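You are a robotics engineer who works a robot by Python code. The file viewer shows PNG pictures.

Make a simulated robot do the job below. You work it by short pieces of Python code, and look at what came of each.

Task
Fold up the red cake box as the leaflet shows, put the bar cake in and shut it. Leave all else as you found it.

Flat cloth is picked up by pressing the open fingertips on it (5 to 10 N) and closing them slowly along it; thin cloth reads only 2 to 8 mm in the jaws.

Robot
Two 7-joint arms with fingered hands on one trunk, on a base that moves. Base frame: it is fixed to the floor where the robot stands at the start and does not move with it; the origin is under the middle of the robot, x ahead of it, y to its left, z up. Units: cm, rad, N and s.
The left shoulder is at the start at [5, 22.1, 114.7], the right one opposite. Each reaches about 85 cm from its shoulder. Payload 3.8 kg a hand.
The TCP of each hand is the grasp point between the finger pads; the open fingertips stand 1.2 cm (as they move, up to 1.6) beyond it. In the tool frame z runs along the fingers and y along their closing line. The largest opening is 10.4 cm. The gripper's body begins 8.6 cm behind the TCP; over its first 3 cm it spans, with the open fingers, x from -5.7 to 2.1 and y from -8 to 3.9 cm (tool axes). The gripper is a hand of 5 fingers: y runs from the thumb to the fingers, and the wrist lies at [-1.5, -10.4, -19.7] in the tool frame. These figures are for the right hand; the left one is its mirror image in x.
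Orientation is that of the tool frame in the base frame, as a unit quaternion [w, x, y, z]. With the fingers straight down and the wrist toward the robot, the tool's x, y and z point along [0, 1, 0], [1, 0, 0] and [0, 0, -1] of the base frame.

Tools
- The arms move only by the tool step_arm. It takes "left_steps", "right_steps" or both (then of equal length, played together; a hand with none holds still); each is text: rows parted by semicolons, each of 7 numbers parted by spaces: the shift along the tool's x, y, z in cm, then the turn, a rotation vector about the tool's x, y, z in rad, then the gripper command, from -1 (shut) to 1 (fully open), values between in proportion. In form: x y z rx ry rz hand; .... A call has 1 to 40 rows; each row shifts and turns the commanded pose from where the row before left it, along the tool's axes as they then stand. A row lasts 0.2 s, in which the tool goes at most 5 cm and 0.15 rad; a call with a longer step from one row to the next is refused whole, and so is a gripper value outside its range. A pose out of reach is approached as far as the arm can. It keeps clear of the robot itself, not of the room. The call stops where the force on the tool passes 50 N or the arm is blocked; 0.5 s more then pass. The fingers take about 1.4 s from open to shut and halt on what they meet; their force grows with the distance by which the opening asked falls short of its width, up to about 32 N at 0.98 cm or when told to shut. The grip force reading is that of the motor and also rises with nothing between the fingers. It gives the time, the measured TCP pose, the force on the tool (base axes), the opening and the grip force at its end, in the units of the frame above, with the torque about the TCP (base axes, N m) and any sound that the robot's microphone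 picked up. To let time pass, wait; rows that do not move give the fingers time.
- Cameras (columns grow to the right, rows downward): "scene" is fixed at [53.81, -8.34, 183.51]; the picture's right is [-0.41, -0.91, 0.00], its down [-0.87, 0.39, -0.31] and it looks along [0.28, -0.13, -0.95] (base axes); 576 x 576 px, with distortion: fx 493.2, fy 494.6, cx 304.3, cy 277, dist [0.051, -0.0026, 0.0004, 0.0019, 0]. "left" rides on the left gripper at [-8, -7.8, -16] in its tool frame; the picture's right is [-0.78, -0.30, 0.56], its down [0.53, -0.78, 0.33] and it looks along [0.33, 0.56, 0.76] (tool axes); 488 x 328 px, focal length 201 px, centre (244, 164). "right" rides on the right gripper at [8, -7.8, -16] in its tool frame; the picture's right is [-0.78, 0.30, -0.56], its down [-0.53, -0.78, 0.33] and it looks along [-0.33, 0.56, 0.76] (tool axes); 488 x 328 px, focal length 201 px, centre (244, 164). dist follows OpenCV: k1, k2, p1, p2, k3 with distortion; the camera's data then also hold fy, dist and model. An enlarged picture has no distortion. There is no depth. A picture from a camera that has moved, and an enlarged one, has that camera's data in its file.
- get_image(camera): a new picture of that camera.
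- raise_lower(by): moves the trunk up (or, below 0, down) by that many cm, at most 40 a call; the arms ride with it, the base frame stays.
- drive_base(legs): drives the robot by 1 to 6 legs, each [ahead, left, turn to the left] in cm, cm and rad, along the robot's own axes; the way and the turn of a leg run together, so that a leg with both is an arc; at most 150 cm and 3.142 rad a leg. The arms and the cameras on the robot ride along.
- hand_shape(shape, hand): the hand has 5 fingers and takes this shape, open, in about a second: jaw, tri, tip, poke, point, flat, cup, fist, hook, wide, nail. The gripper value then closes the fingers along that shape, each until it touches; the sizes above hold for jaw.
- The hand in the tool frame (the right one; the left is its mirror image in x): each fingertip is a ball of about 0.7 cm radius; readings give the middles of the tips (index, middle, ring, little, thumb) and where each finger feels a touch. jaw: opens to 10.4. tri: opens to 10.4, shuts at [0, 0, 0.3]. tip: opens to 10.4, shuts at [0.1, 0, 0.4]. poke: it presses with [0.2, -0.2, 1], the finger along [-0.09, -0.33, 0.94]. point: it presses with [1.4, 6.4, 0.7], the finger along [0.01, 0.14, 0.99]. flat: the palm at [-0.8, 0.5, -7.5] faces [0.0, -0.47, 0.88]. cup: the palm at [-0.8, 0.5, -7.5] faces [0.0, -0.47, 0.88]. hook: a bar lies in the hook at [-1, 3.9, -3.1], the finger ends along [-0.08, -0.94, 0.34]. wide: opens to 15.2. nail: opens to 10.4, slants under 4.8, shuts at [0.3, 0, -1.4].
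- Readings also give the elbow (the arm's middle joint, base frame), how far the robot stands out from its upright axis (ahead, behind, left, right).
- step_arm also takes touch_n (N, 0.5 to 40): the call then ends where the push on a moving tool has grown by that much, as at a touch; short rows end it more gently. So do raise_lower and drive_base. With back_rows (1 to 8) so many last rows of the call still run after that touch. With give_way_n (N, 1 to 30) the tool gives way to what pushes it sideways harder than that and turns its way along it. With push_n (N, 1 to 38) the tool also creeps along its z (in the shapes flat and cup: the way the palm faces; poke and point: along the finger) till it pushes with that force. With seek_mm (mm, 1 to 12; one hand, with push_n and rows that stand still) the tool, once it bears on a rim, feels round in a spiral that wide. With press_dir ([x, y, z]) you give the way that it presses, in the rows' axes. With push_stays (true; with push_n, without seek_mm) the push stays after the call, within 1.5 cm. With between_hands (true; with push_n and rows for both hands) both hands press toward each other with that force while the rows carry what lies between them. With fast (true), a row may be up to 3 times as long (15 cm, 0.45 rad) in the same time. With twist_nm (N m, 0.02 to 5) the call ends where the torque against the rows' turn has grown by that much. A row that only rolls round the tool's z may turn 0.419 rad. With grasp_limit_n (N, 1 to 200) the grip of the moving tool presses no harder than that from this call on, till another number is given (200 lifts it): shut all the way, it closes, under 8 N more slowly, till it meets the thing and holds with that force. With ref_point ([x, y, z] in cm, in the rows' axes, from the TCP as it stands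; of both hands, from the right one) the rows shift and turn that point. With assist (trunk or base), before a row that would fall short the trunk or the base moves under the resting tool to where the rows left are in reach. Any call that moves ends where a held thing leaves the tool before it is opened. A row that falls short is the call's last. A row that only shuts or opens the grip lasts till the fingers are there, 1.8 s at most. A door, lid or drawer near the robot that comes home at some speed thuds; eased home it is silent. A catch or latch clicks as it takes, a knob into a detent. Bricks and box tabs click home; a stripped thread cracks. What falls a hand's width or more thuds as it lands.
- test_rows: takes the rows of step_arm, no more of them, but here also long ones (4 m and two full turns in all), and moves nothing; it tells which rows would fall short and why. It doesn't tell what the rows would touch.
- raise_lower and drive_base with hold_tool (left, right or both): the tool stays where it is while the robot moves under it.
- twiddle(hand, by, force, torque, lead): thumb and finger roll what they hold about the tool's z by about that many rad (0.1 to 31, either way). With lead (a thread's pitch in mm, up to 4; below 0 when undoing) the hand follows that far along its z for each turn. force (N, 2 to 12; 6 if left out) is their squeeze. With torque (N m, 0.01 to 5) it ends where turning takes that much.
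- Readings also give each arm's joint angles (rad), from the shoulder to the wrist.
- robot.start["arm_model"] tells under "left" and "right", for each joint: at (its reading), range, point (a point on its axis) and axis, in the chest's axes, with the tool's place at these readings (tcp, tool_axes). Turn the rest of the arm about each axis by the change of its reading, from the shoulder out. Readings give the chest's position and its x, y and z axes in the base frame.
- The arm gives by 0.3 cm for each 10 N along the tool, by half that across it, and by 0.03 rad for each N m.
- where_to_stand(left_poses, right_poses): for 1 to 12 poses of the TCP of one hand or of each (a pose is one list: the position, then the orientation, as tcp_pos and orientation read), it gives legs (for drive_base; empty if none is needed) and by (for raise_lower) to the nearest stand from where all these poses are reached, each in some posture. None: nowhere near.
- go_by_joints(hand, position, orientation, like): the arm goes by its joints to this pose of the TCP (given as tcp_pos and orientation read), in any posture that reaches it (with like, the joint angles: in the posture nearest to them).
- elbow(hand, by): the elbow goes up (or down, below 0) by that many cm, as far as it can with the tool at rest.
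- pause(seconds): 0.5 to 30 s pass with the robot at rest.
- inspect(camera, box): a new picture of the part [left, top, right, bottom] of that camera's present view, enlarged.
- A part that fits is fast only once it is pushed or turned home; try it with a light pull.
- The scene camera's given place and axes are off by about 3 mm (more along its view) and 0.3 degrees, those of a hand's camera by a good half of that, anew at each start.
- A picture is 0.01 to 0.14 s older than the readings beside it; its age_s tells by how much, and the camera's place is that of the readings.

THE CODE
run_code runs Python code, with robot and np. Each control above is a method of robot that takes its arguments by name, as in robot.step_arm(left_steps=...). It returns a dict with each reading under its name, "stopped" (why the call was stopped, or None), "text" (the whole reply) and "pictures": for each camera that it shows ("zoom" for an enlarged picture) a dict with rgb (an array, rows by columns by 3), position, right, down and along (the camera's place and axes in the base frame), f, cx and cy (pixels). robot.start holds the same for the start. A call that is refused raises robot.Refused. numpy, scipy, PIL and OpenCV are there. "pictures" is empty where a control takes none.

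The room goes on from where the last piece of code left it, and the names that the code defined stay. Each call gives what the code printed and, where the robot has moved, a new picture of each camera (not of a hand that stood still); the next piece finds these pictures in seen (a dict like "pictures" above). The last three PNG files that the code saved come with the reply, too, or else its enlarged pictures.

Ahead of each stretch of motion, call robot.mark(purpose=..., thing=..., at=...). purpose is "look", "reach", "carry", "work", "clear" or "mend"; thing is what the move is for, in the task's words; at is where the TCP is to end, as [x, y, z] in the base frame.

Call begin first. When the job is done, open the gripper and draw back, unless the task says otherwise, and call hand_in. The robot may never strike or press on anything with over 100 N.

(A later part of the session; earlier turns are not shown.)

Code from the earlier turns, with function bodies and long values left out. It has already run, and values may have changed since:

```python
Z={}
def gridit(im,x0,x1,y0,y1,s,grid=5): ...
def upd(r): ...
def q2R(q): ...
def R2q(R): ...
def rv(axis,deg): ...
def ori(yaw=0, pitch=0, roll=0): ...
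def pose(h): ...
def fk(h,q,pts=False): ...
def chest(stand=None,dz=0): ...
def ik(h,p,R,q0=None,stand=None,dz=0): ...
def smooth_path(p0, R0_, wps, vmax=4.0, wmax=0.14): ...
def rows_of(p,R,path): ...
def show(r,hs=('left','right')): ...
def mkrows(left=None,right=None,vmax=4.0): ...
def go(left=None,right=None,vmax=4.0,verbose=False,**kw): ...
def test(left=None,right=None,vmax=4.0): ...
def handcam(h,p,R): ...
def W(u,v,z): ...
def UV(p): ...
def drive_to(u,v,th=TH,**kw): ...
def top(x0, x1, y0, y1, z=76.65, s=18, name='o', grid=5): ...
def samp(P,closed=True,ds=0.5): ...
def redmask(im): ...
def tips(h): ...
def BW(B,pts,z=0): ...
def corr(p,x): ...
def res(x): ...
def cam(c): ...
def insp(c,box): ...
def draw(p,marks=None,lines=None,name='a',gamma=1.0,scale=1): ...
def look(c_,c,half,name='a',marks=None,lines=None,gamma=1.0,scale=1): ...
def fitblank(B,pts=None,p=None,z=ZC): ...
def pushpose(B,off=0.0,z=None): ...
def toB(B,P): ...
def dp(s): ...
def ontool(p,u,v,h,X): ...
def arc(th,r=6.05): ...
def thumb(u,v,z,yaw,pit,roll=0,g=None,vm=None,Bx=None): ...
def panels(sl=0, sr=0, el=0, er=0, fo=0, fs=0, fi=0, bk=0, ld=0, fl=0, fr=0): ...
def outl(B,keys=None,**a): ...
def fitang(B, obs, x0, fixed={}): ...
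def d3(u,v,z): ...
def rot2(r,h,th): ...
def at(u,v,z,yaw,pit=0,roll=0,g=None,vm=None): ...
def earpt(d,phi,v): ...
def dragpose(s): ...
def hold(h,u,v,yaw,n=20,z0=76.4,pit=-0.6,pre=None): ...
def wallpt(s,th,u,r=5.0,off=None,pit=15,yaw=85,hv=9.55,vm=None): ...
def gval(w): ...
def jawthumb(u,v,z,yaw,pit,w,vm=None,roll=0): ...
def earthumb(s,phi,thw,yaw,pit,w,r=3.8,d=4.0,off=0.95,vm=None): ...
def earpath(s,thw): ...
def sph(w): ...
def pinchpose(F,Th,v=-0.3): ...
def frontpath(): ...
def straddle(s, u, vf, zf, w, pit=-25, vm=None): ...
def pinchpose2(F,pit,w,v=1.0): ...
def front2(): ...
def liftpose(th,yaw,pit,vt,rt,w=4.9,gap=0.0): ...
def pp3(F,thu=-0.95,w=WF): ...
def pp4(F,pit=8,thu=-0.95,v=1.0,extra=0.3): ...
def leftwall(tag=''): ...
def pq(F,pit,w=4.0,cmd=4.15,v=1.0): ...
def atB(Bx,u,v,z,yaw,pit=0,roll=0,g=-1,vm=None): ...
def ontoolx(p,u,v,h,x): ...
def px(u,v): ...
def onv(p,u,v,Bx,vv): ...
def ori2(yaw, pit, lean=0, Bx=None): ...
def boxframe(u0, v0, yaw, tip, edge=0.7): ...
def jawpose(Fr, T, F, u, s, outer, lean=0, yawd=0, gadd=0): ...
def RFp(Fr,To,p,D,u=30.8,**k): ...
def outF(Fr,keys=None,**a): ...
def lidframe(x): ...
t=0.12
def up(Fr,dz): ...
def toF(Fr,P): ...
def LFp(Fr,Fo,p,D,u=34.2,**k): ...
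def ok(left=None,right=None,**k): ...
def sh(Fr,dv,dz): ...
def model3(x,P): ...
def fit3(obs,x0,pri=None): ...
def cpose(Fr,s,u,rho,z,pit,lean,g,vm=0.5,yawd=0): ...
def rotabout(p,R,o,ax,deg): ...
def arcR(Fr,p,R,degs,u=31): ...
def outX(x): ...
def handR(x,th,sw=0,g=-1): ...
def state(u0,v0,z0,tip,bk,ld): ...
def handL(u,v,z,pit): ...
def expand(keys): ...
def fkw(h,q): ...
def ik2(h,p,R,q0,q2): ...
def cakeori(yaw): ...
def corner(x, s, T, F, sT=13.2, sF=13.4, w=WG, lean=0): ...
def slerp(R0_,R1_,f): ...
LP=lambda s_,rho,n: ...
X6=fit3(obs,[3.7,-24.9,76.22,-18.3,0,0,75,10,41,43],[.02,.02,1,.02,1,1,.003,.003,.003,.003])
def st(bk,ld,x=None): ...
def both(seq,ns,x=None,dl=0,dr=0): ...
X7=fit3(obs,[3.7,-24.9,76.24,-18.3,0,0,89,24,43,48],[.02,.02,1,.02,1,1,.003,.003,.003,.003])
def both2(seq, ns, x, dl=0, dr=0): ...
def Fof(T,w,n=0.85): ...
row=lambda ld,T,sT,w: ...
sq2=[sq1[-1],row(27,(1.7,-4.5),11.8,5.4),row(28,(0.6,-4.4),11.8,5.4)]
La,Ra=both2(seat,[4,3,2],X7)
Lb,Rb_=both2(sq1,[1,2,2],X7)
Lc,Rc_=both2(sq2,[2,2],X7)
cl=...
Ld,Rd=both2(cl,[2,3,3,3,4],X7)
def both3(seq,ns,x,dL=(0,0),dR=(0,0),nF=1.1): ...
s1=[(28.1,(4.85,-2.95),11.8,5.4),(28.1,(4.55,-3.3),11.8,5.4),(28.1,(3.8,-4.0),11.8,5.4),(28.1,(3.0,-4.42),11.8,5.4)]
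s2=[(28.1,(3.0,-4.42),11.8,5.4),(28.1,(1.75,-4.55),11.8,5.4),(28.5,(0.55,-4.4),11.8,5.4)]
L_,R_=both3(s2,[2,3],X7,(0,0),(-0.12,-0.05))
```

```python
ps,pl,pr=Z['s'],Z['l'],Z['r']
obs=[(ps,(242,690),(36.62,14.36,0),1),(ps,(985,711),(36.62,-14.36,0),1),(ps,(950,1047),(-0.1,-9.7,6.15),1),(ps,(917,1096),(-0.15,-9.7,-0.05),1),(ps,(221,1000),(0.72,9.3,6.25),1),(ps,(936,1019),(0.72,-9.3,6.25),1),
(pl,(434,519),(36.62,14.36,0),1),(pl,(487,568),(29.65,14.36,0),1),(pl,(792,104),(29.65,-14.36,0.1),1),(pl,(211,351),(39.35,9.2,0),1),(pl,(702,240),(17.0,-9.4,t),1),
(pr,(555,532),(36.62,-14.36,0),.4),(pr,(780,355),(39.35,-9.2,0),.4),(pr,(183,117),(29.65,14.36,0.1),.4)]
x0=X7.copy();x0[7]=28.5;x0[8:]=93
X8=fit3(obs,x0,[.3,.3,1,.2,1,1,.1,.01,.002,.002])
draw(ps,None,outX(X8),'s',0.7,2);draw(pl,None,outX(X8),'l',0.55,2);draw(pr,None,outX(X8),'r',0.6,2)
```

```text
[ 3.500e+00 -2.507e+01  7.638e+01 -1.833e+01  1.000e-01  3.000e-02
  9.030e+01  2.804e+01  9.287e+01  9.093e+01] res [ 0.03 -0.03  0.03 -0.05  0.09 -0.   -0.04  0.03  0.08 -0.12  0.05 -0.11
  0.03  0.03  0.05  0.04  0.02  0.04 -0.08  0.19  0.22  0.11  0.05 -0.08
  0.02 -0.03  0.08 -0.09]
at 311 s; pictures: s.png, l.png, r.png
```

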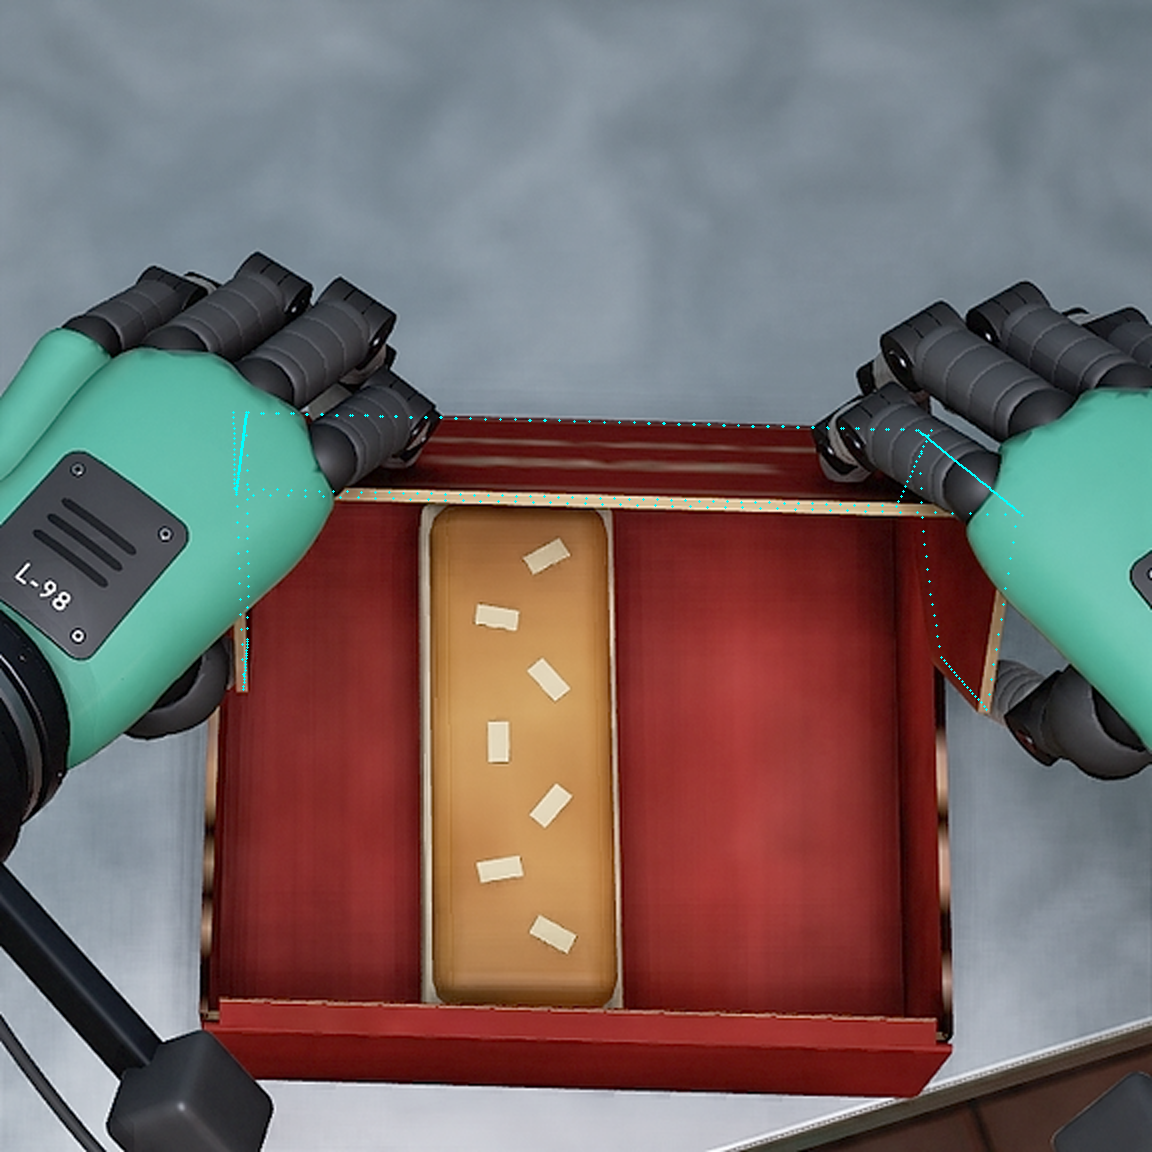

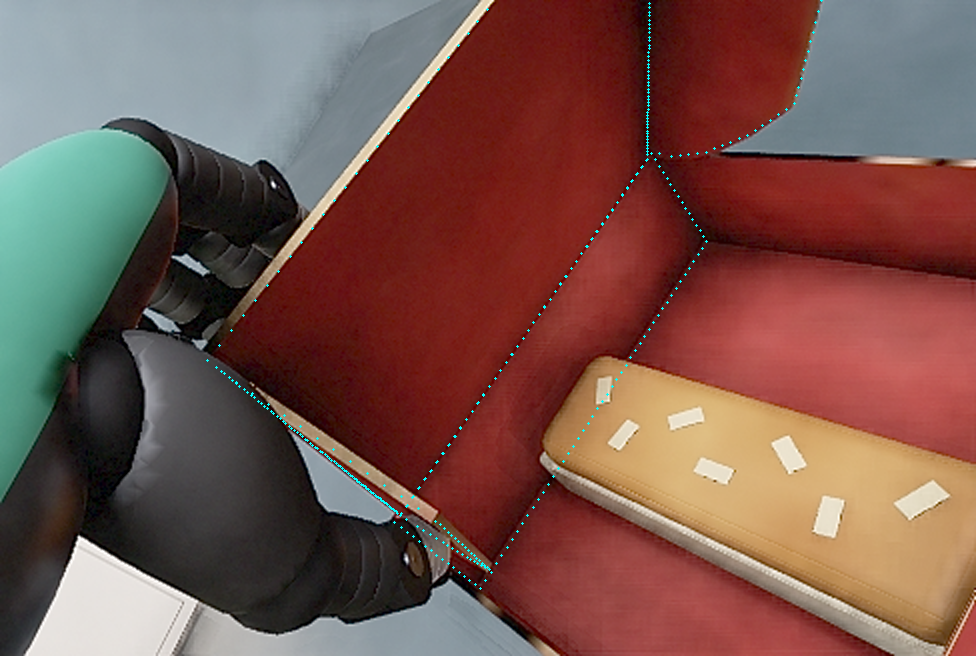

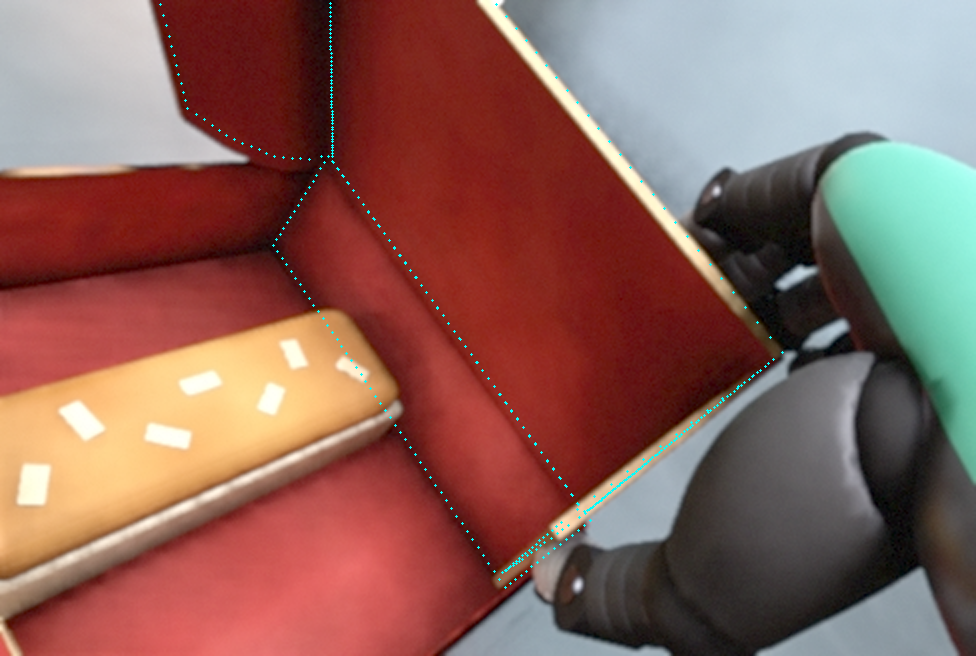

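```python
s3=[(28.5,(0.55,-4.4),11.8,5.4),(33,(0.55,-4.25),11.8,5.4),(42,(0.56,-3.95),11.85,5.4),(52,(0.6,-3.6),11.9,5.4)]
L_,R_=both3(s3,[2,3,3],X7,(0,0),(-0.27,0.05))
if ok(left=L_,right=R_):
    robot.mark(purpose="work",thing="lid, shut it with its flaps inside",at=R_[-1][0].round(1).tolist())
    r=go(left=L_,right=R_);print(r.get('left_touch'),r.get('right_touch'),UV(r['right_elbow']))
    xe=st(90,52,X7);xe[8:]=92;Fe=lidframe(xe);print(toF(Fe,tips('left'))[[0,4]],toF(Fe,tips('right'))[[0,4]])
    look('scene',model3(X6,[9,0,0])+[0,0,8],15,'s',gamma=0.7,scale=2,lines=outX(xe))
    look('left',model3(X7,[10,2,0])+[0,0,7],11,'l',gamma=0.55,scale=2)
    look('right',model3(X7,[10,-2,0])+[0,0,7],11,'r',gamma=0.6,scale=2)
```

```text
every row is in reach
left fingertips at the last pose, as now bent (base frame): [[80.8, -24.9, 90.4], [82.5, -24.5, 90.5], [84.1, -24.0, 90.8], [85.5, -23.3, 91.9], [80.5, -18.9, 86.6]]
right fingertips at the last pose, as now bent (base frame): [[76.9, -32.7, 90.6], [77.7, -34.2, 90.6], [78.4, -35.8, 90.9], [78.7, -37.4, 92.0], [72.0, -36.3, 86.9]]
stopped: None t 312.9 []
  left [81.1, -21.55, 88.99] [0.288, 0.954, 0.08, 0.023] F [1.6, 2.0, 0.2] gap 5.06 gf 0.8 elb [55.27, 20.03, 94.25]
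  right [74.4, -34.79, 89.08] [0.142, 0.478, 0.831, 0.245] F [-0.8, -2.3, -1.1] gap 5.4 gf 0.1 elb [30.25, -63.1, 103.1]
[[-0.92, 2.84, 0.62], None, None, None, [-0.25, -3.19, 0.63]] [[0.96, 3.18, 0.65], None, None, None, [0.31, -3.06, 0.62]] [-32.30273229 -67.75371567 103.1       ]
[[34.99  4.94 -1.03]
 [34.93 10.19  3.53]] [[35.35 -4.22 -1.13]
 [35.2  -9.42  3.57]]
at 313 s; pictures: scene, right, left, s.png, l.png, r.png
```

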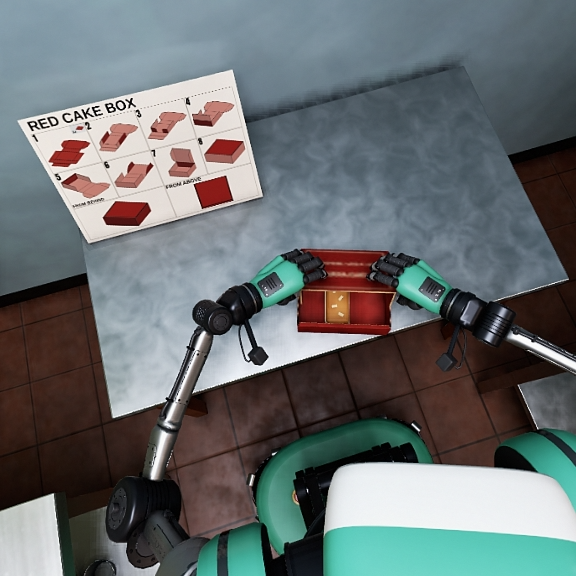

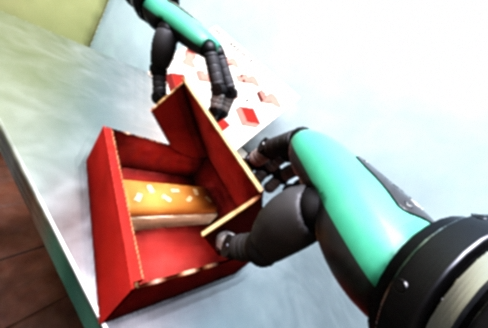

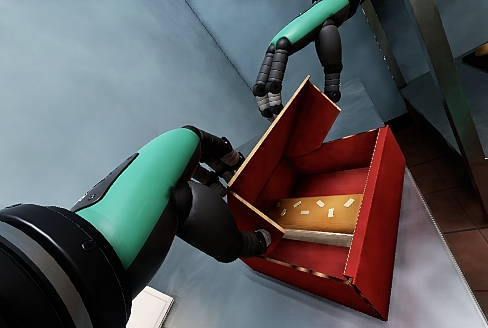

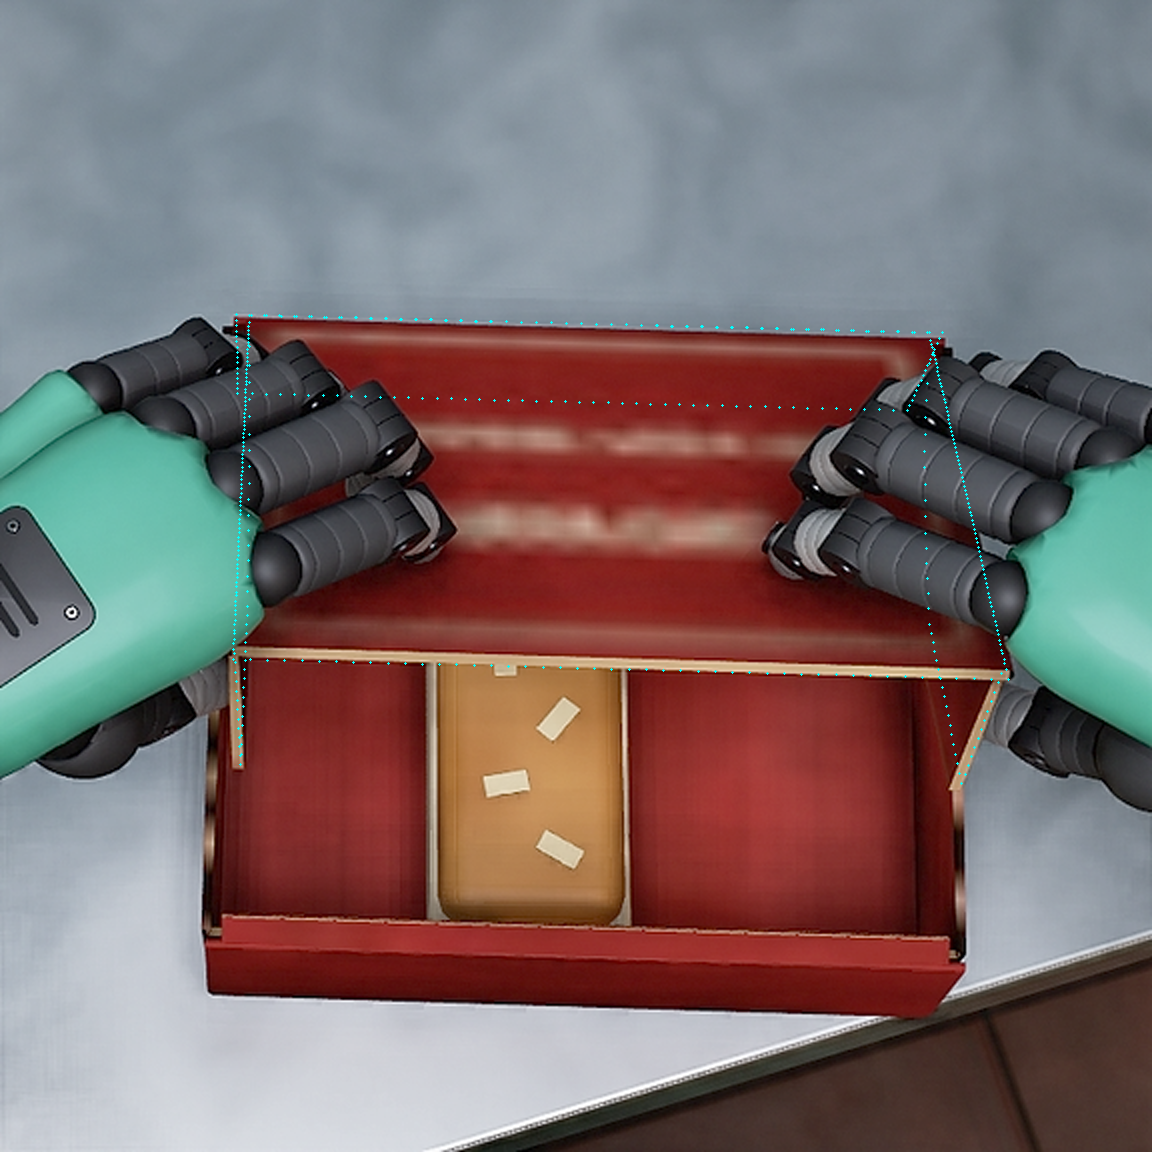

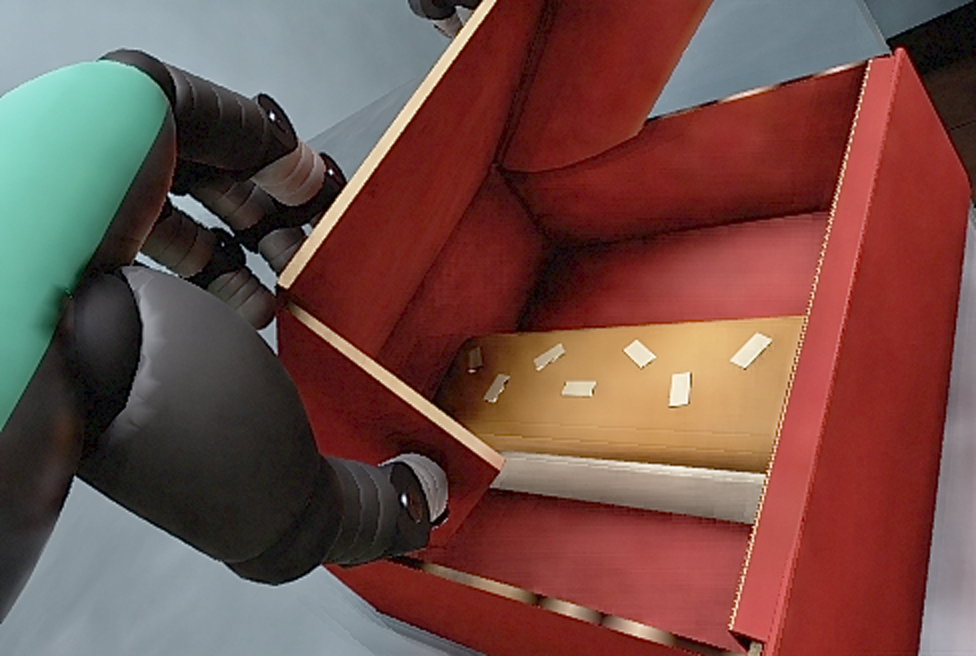

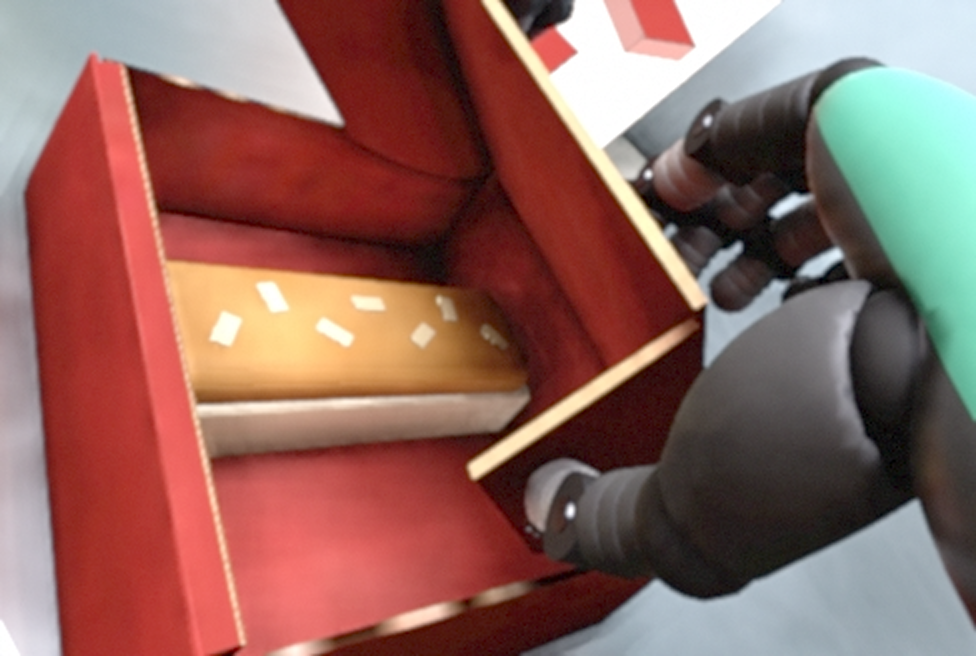

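```python
print(X7)
print(pose('left'),pose('right'))
```

```text
[ 3.48642150e+00 -2.50581064e+01  7.62258988e+01 -1.83110460e+01
  7.72457161e-03 -5.00812639e-03  9.01483025e+01  2.68222767e+01
  4.16885187e+01  4.50921207e+01]
(array([ 81.1 , -21.55,  88.99]), array([[ 0.98614185,  0.13939353,  0.08996499],
       [ 0.16588982, -0.82131003, -0.54583   ],
       [-0.00219602,  0.55319009, -0.83305216]])) (array([ 74.4 , -34.79,  89.08]), array([[-0.50232278,  0.72541167,  0.47058447],
       [ 0.86467834,  0.42253967,  0.27164608],
       [-0.00178537,  0.54335821, -0.83949906]]))
at 313 s; pictures: none, as the robot has not moved
```

```python
x=st(90,52,X7)
c=model3(x,[28,0,0])
look('scene',c,20,'a',gamma=0.8)
p=cam('left');draw(p,None,None,'b',0.8,2)
p=cam('right');draw(p,None,None,'c',0.8,2)
print(tips('left'),tips('right'))
```

```text
[[ 80.98400845 -24.5194988   90.35894953]
 [ 82.71082935 -24.05464851  90.36089921]
 [ 84.15049755 -23.20793887  90.44175874]
 [ 85.62076176 -22.52952854  91.54850287]
 [ 80.77069177 -18.5975246   86.73182704]] [[ 76.82832922 -32.6821368   90.65871147]
 [ 77.57091792 -34.21697987  90.56641429]
 [ 78.28391126 -35.73343291  90.90421701]
 [ 78.62566528 -37.29041888  92.04522484]
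 [ 72.08141915 -36.17621102  86.86719593]]
at 313 s; pictures: a.png, b.png, c.png
```

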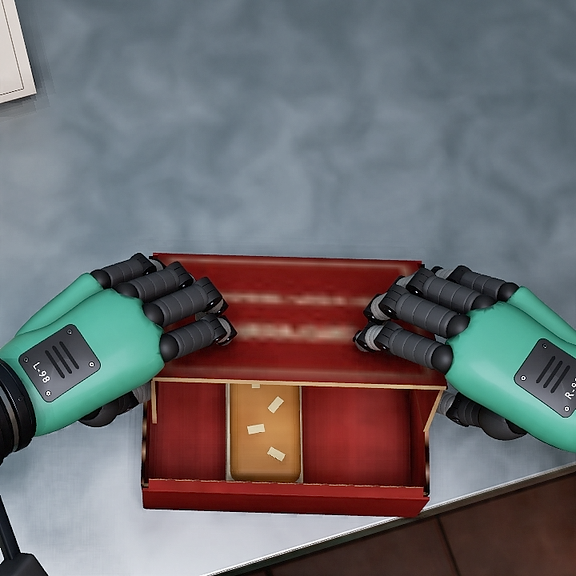

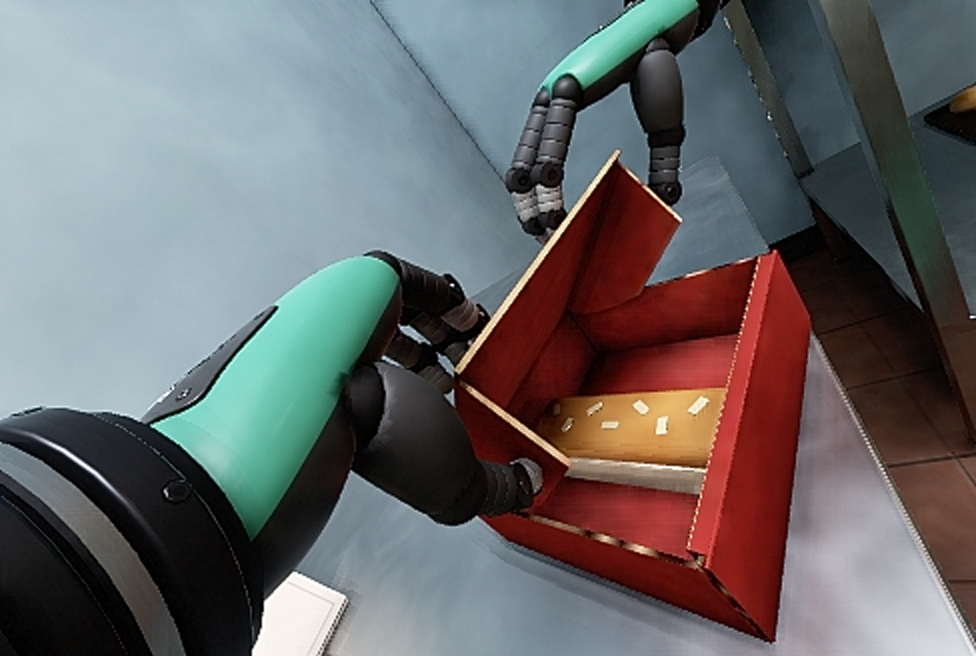

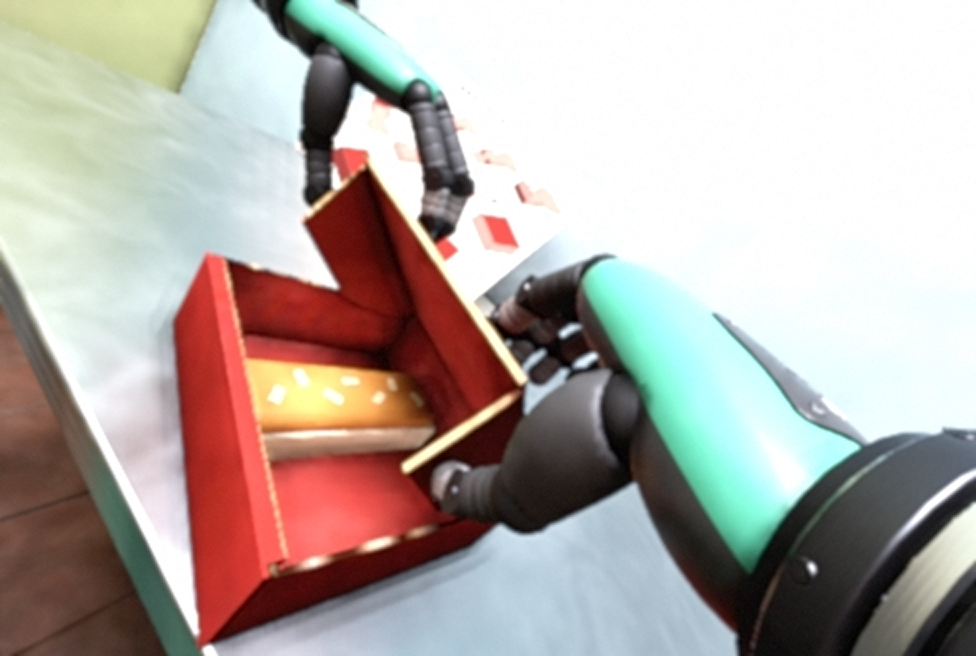

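```python
seq1=[(52,(0.6,-3.6),11.9,5.4,1.1),(61,(0.8,-3.1),12.2,5.4,1.1)]
seq2=[(61,(0.8,-3.1),12.2,5.4,1.1),(70,(1.8,-2.5),12.6,5.4,1.05),(82,(2.0,-2.3),12.8,5.4,1.0)]
L1,R1=both3(seq1,[3],X7,dR=(-0.2,0.05))
L2,R2=both3(seq2,[3,4],X7,dR=(0,0.05))
L=L1+L2;R=R1+R2
for l,r in zip(L,R):
    w=5.4
    tl=l[0]+l[1]@[0,-w/2-0.8,0.35];tr=r[0]+r[1]@[0,-w/2-0.8,0.35]
    fl_=l[0]+l[1]@[-0.6,w/2+0.7,0.4]
    print(np.round(UV(tl),1),np.round(UV(tr),1),np.round(UV(fl_),1))
print(ok(left=L,right=R))
```

```text
[ 11.7 -17.4  86.4] [  5.6 -35.9  86.4] [ 12.4 -23.1  90.1]
[ 11.5 -17.2  85.9] [  5.3 -35.9  86. ] [ 11.9 -23.   89.7]
[ 11.4 -17.1  85.5] [  5.2 -35.9  85.6] [ 11.5 -23.   89.2]
[ 11.3 -16.8  85.1] [  4.8 -36.4  85.2] [ 11.1 -22.7  88.7]
[ 11.2 -16.4  84.7] [  4.5 -36.6  84.7] [ 10.7 -22.3  88.2]
[ 11.2 -16.   84.3] [  4.3 -36.9  84.3] [ 10.4 -22.   87.6]
[ 11.1 -15.9  83.7] [  4.1 -36.9  83.7] [ 10.1 -21.9  87. ]
[ 11.  -15.9  83. ] [  4.  -36.9  83.1] [  9.8 -21.8  86.4]
[ 11.  -15.8  82.4] [  4.  -37.   82.5] [  9.6 -21.7  85.8]
[ 10.9 -15.7  81.8] [  3.9 -37.   81.9] [  9.4 -21.6  85.1]
every row is in reach
left fingertips at the last pose, as now bent (base frame): [[77.3, -22.6, 84.9], [79.0, -22.9, 84.8], [80.8, -22.9, 85.0], [82.4, -22.9, 86.1], [79.8, -17.0, 81.7]]
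right fingertips at the last pose, as now bent (base frame): [[73.2, -31.8, 85.1], [74.5, -32.8, 85.1], [75.8, -33.9, 85.4], [76.8, -35.1, 86.6], [70.1, -37.2, 81.9]]
True
at 313 s; pictures: scene
```

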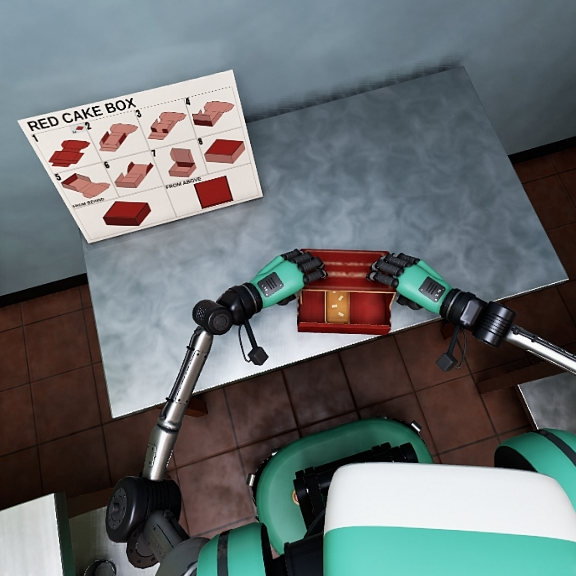

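```python
robot.mark(purpose="work",thing="lid of the red cake box",at=[float(v) for v in np.round(R[-1][0],1)])
r=go(left=L,right=R)
print(r['text'][:1500])
x=st(90,82,X7)
c=model3(x,[31,0,0])
look('scene',c,15,'a',gamma=0.8)
p=cam('left');draw(p,None,None,'b',0.8,2)
p=cam('right');draw(p,None,None,'c',1.0,2)
```

```text
stopped: stopped in row 8 (left hand): the held thing left the tool; the commanded pose is now the measured one t 315.5 []
  left [79.36, -20.3, 86.28] [0.26, 0.962, -0.077, -0.021] F [0.3, -0.3, 0.0] gap 5.3 gf 0.0 elb [57.33, 17.57, 94.62]
  right [72.43, -35.05, 86.52] [0.091, 0.35, 0.902, 0.237] F [1.1, -0.7, -0.1] gap 5.28 gf 0.1 elb [30.44, -62.01, 100.64]
time_s: 315.5
left_tcp_pos: [79.36, -20.3, 86.28]
left_orientation: [0.26, 0.962, -0.077, -0.021]
left_ft_force: [0.3, -0.3, 0.0]
left_torque: [0.0, 0.01, 0.02]
left_finger_gap: 5.3
left_gripper_force: 0.0
left_shape: jaw
left_fingertips: [[-0.59, 3.4, 0.36], [1.14, 3.39, 0.4], [2.79, 3.53, 0.01], [4.17, 3.68, -1.23], [0.01, -3.54, 0.32]]
left_joint angles: [0.754, 0.51, -0.682, 1.543, 1.789, -1.157, -1.166]
left_elbow: [57.33, 17.57, 94.62]
right_tcp_pos: [72.43, -35.05, 86.52]
right_orientation: [0.091, 0.35, 0.902, 0.237]
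right_ft_force: [1.1, -0.7, -0.1]
right_torque: [0.01, 0.0, 0.0]
right_finger_gap: 5.28
right_gripper_force: 0.1
right_shape: jaw
right_fingertips: [[0.6, 3.28, 0.4], [-1.1, 3.35, 0.4], [-2.77, 3.41, 0.04], [-4.29, 3.62, -1.18], [-0.03, -3.47, 0.39]]
right_joint angles: [-0.056, 1.091, -0.145, 2.159, 1.702, -0.541, -0.799]
right_elbow: [30.44, -62.01, 100.64]
left joints allow a turn about the tool's z of: [2.094, -2.618]
right joints allow a turn about the tool's z of: [0.175, -3.142]
trunk travel left (down, up): [-22.6, 23.0]
robot x, y, heading: [31.33, -14.2, -0.124]
stands out: [55.5, 35.3, 42.7, 55.7]
chest position: [32.34, -14.05, 115.33]
chest axes: [[0.9823, -0.125, -0.1393], [0.1262, 0.992, -0.0001], [0.1382, -0.0175, 0.9903]]
stopped in row 8 (left hand): the held thing left the tool; the commanded pose is now the measured one
at 315 s; pictures: scene, right, left, a.png, b.png, c.png
```

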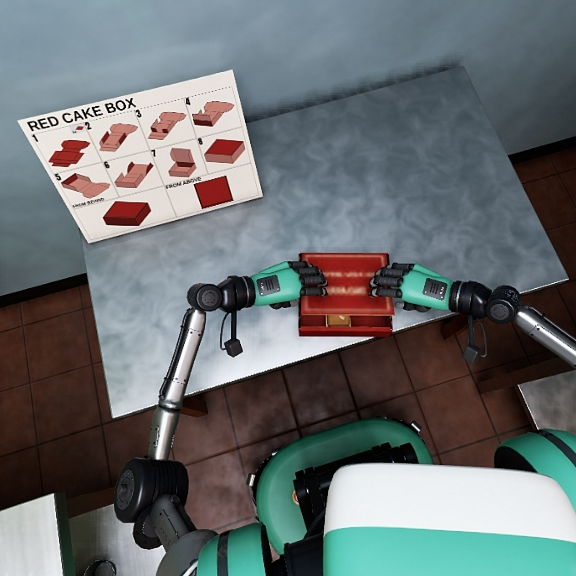

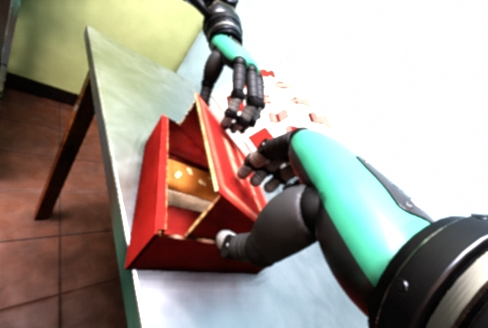

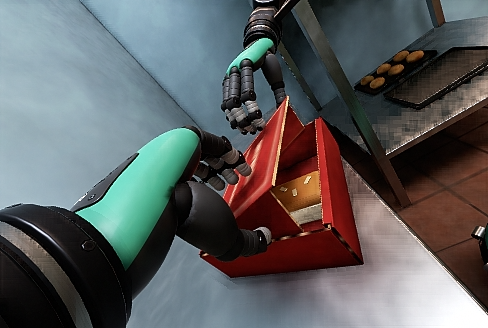

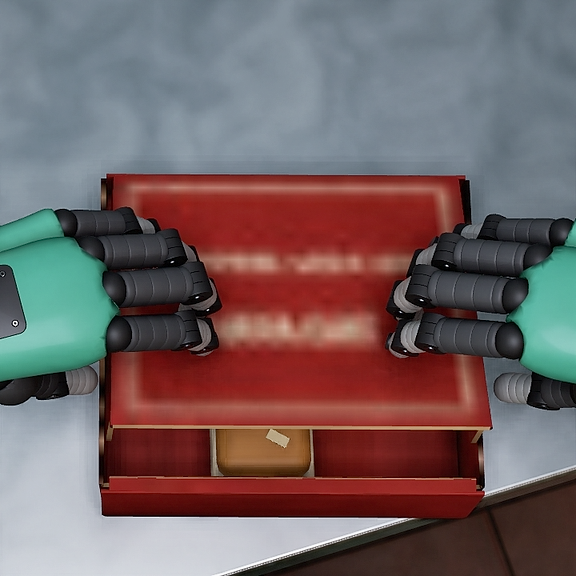

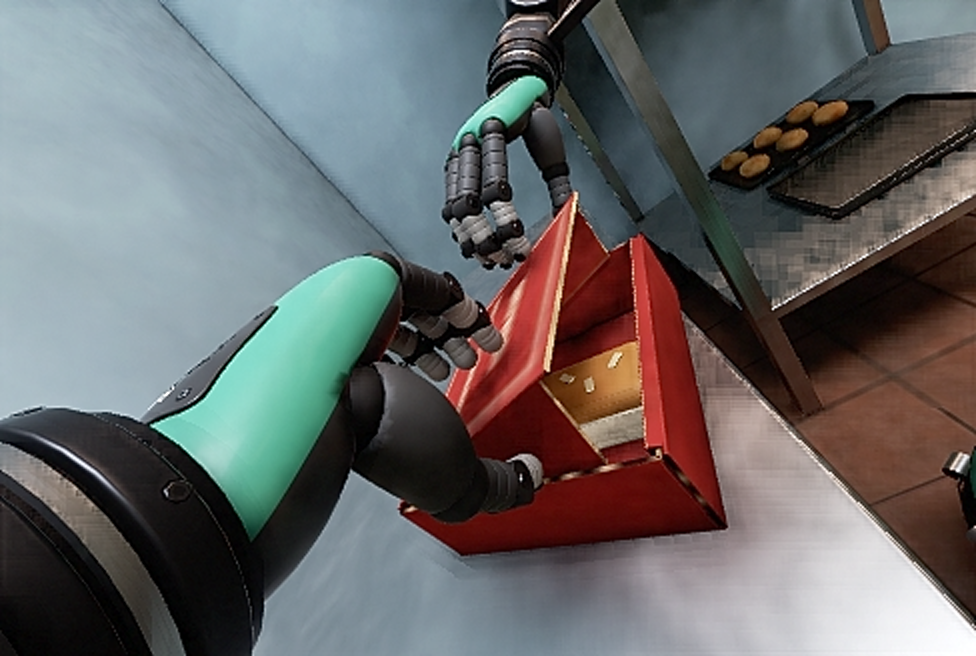

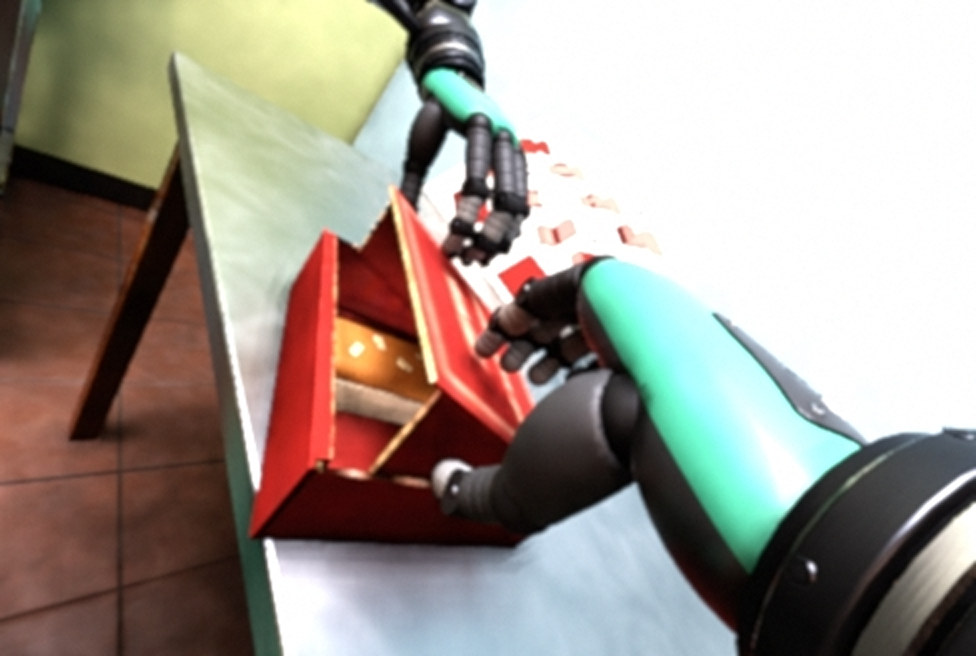

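```python
x=st(90,73,X7);x[8]=x[9]=90
P=panels(sl=90,sr=90)
lines=[np.array([model3(x,q) for q in P[k]]) for k in('flapl','flapr','lid','back')]
c=model3(x,[31,0,0])
look('scene',c,12.5,'a',gamma=0.7,scale=2)
look('scene',c,12.5,'b',gamma=0.7,lines=lines,scale=2)
```

```text
at 315 s; pictures: a.png, b.png
```

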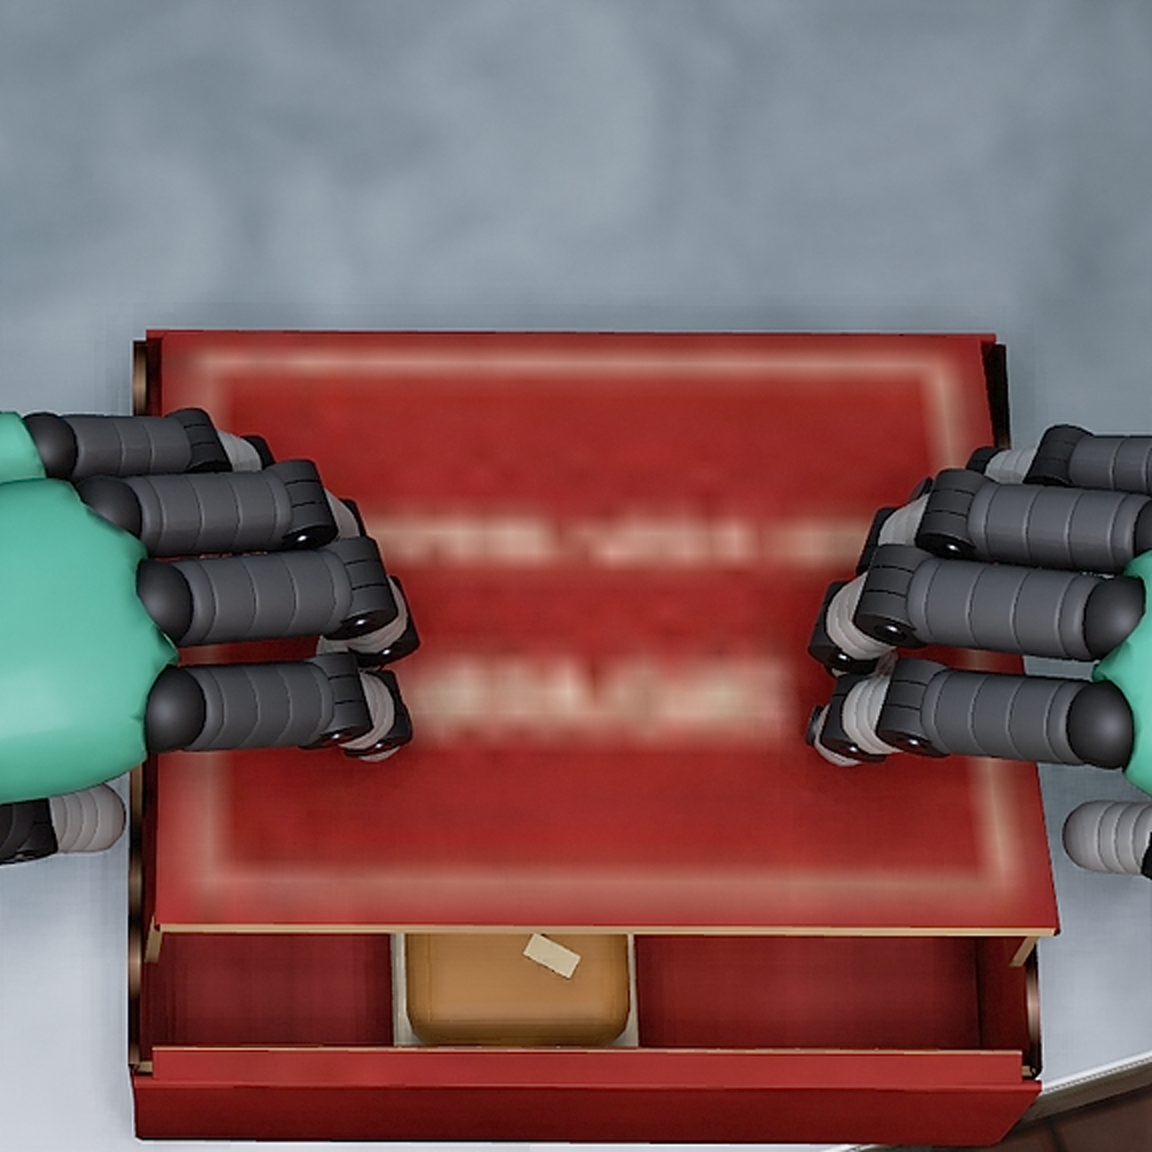

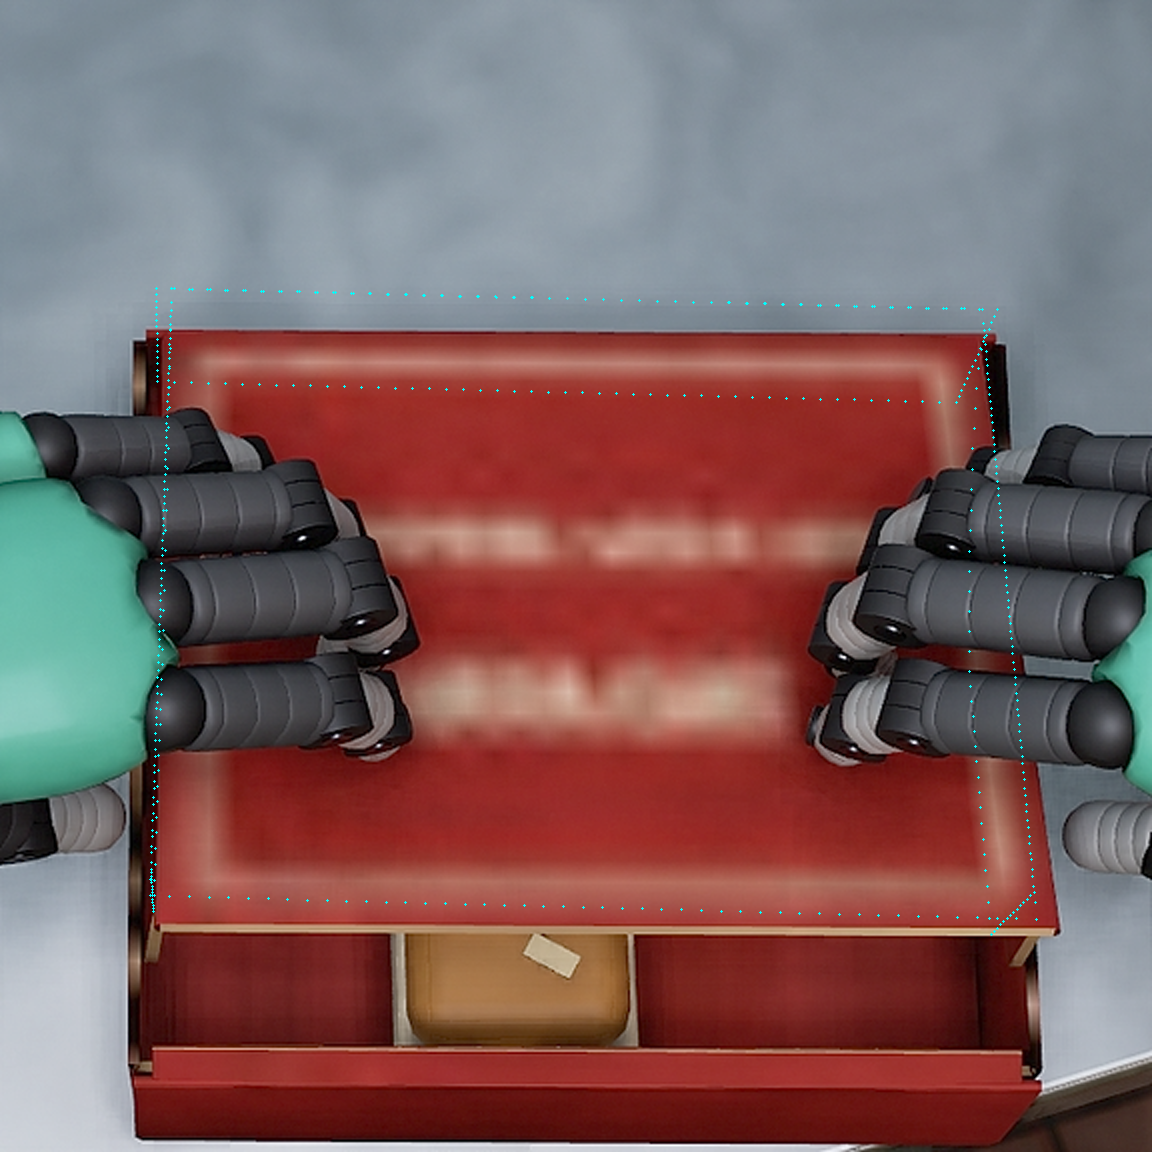

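```python
p=Z['a']
obs=[(p,(137,1137),[-0.3,9.7,0],1),(p,(1001,1143),[-0.3,-9.7,0],1),(p,(134,1077),[-0.3,9.7,6.1],1),(p,(1040,1083),[-0.3,-9.7,6.1],1),
(p,(135,341),[16.9,9.85,6.05],1),(p,(1005,346),[16.9,-9.85,6.05],1),(p,(147,331),[23.23,9.55,-0.3],1),(p,(995,335),[23.23,-9.55,-0.3],1),
(p,(156,924),[39.35,9.2,-0.3],1),(p,(1058,929),[39.35,-9.2,-0.3],1)]
x0=st(90,73,X7)[:8]
X8=fit3(obs,x0,pri=[.05,.05,1,.02,3,3,.002,.002])
o,Rb=lidframe(X8)
for h in('left','right'):
    print(h,[np.round(Rb.T@(t-o)-[23.23,0,0],2) for t in tips(h)])
```

```text
[ 2.740e+00 -2.509e+01  7.623e+01 -1.703e+01  1.000e-02 -1.000e-02
  9.416e+01  6.526e+01] res [ 0.05  0.04 -0.19  0.    0.05  0.11 -0.04  0.08  0.03 -0.11  0.02 -0.13
  0.06  0.   -0.05  0.    0.06  0.01 -0.   -0.01]
left [array([11.59,  5.01, -1.4 ]), array([10.01,  5.45, -1.95]), array([ 8.68,  5.96, -2.88]), array([ 7.95,  6.8 , -4.38]), array([11.3 , 10.97,  2.19])]
right [array([11.72, -5.03, -1.46]), array([10.2 , -5.5 , -2.06]), array([ 8.87, -6.14, -2.92]), array([ 8.04, -7.01, -4.48]), array([ 11.71, -10.82,   2.07])]
at 315 s; pictures: none, as the robot has not moved
```

```python
X8=np.r_[X8,90,90]
def rowsB(seq,x):
    L,R=[],[]
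    for bk,tot,n,rho in seq:
        xx=st(bk,tot-bk,x)
        for s,O in((1,L),(-1,R)):
            T=np.array([rho,-2.2]);O.append(corner(xx,s,T,Fof(T,5.4,n),11.55,11.65,5.4)+(5,))
    return L,R
seq=[(93.3,163,1.3,1.8),(92.3,167,1.25,1.85),(91,171,1.2,1.9),(90,174,1.15,1.9),(89,176.5,1.1,1.9)]
L,R=rowsB(seq,X8)
print(np.round(UV(pose('left')[0]),2),np.round(UV(pose('right')[0]),2))
for l,r in zip(L,R):
    w=5.4
    fl_=l[0]+l[1]@[-0.6,w/2+0.7,0.4]
    print(np.round(UV(l[0]),2),np.round(UV(r[0]),2),np.round(UV(fl_),2),np.degrees(np.arccos((np.trace(l[1].T@pose('left')[1])-1)/2)).round(1))
print(ok(left=L,right=R))
```

```text
[ 10.97 -19.06  86.28] [  5.97 -34.57  86.52]
[ 10.72 -18.93  85.61] [  5.9  -34.66  85.62] [  9.98 -22.05  86.95] 0.8
[ 10.66 -18.89  84.81] [  5.83 -34.66  84.81] [  9.79 -21.97  86.15] 3.1
[ 10.69 -18.87  83.98] [  5.84 -34.69  83.99] [  9.69 -21.92  85.32] 5.4
[ 10.73 -18.91  83.35] [  5.9  -34.69  83.36] [  9.65 -21.93  84.67] 7.2
[ 10.81 -18.96  82.82] [  5.99 -34.69  82.83] [  9.65 -21.96  84.12] 8.7
every row is in reach
left fingertips at the last pose, as now bent (base frame): [[77.6, -23.1, 84.2], [79.3, -23.6, 84.2], [80.9, -24.0, 84.6], [82.5, -24.0, 85.7], [80.0, -17.4, 80.9]]
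right fingertips at the last pose, as now bent (base frame): [[73.6, -32.2, 84.0], [75.1, -33.0, 84.0], [76.4, -34.0, 84.4], [77.5, -35.1, 85.5], [71.0, -37.6, 80.8]]
True
at 315 s; pictures: scene
```

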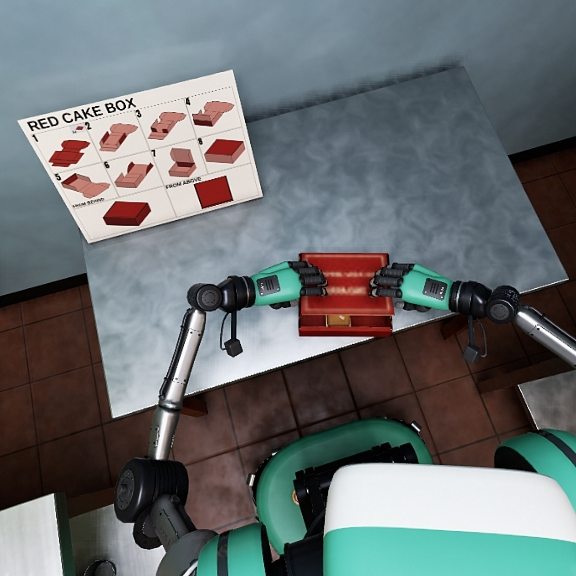

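```python
robot.mark(purpose="work",thing="lid of the red cake box",at=[float(v) for v in np.round(R[-1][0],1)])
r=go(left=L,right=R)
c=model3(st(90,87,X8),[31,0,0])
look('scene',c,12.5,'a',gamma=0.7,scale=2)
c=model3(X8,[2,0,6])
look('left',c,9,'b',gamma=0.8,scale=2)
look('right',c,9,'c',gamma=1.0,scale=2)
```

```text
stopped: None t 317.1 []
  left [79.21, -20.23, 82.89] [0.247, 0.957, -0.147, -0.035] F [0.2, -0.6, 0.3] gap 5.37 gf 0.1 elb [58.84, 15.59, 94.86]
  right [72.5, -35.0, 82.74] [0.069, 0.261, 0.932, 0.242] F [0.2, 0.0, 1.7] gap 5.35 gf 0.1 elb [31.92, -59.87, 96.79]
at 317 s; pictures: scene, right, left, a.png, b.png, c.png
```

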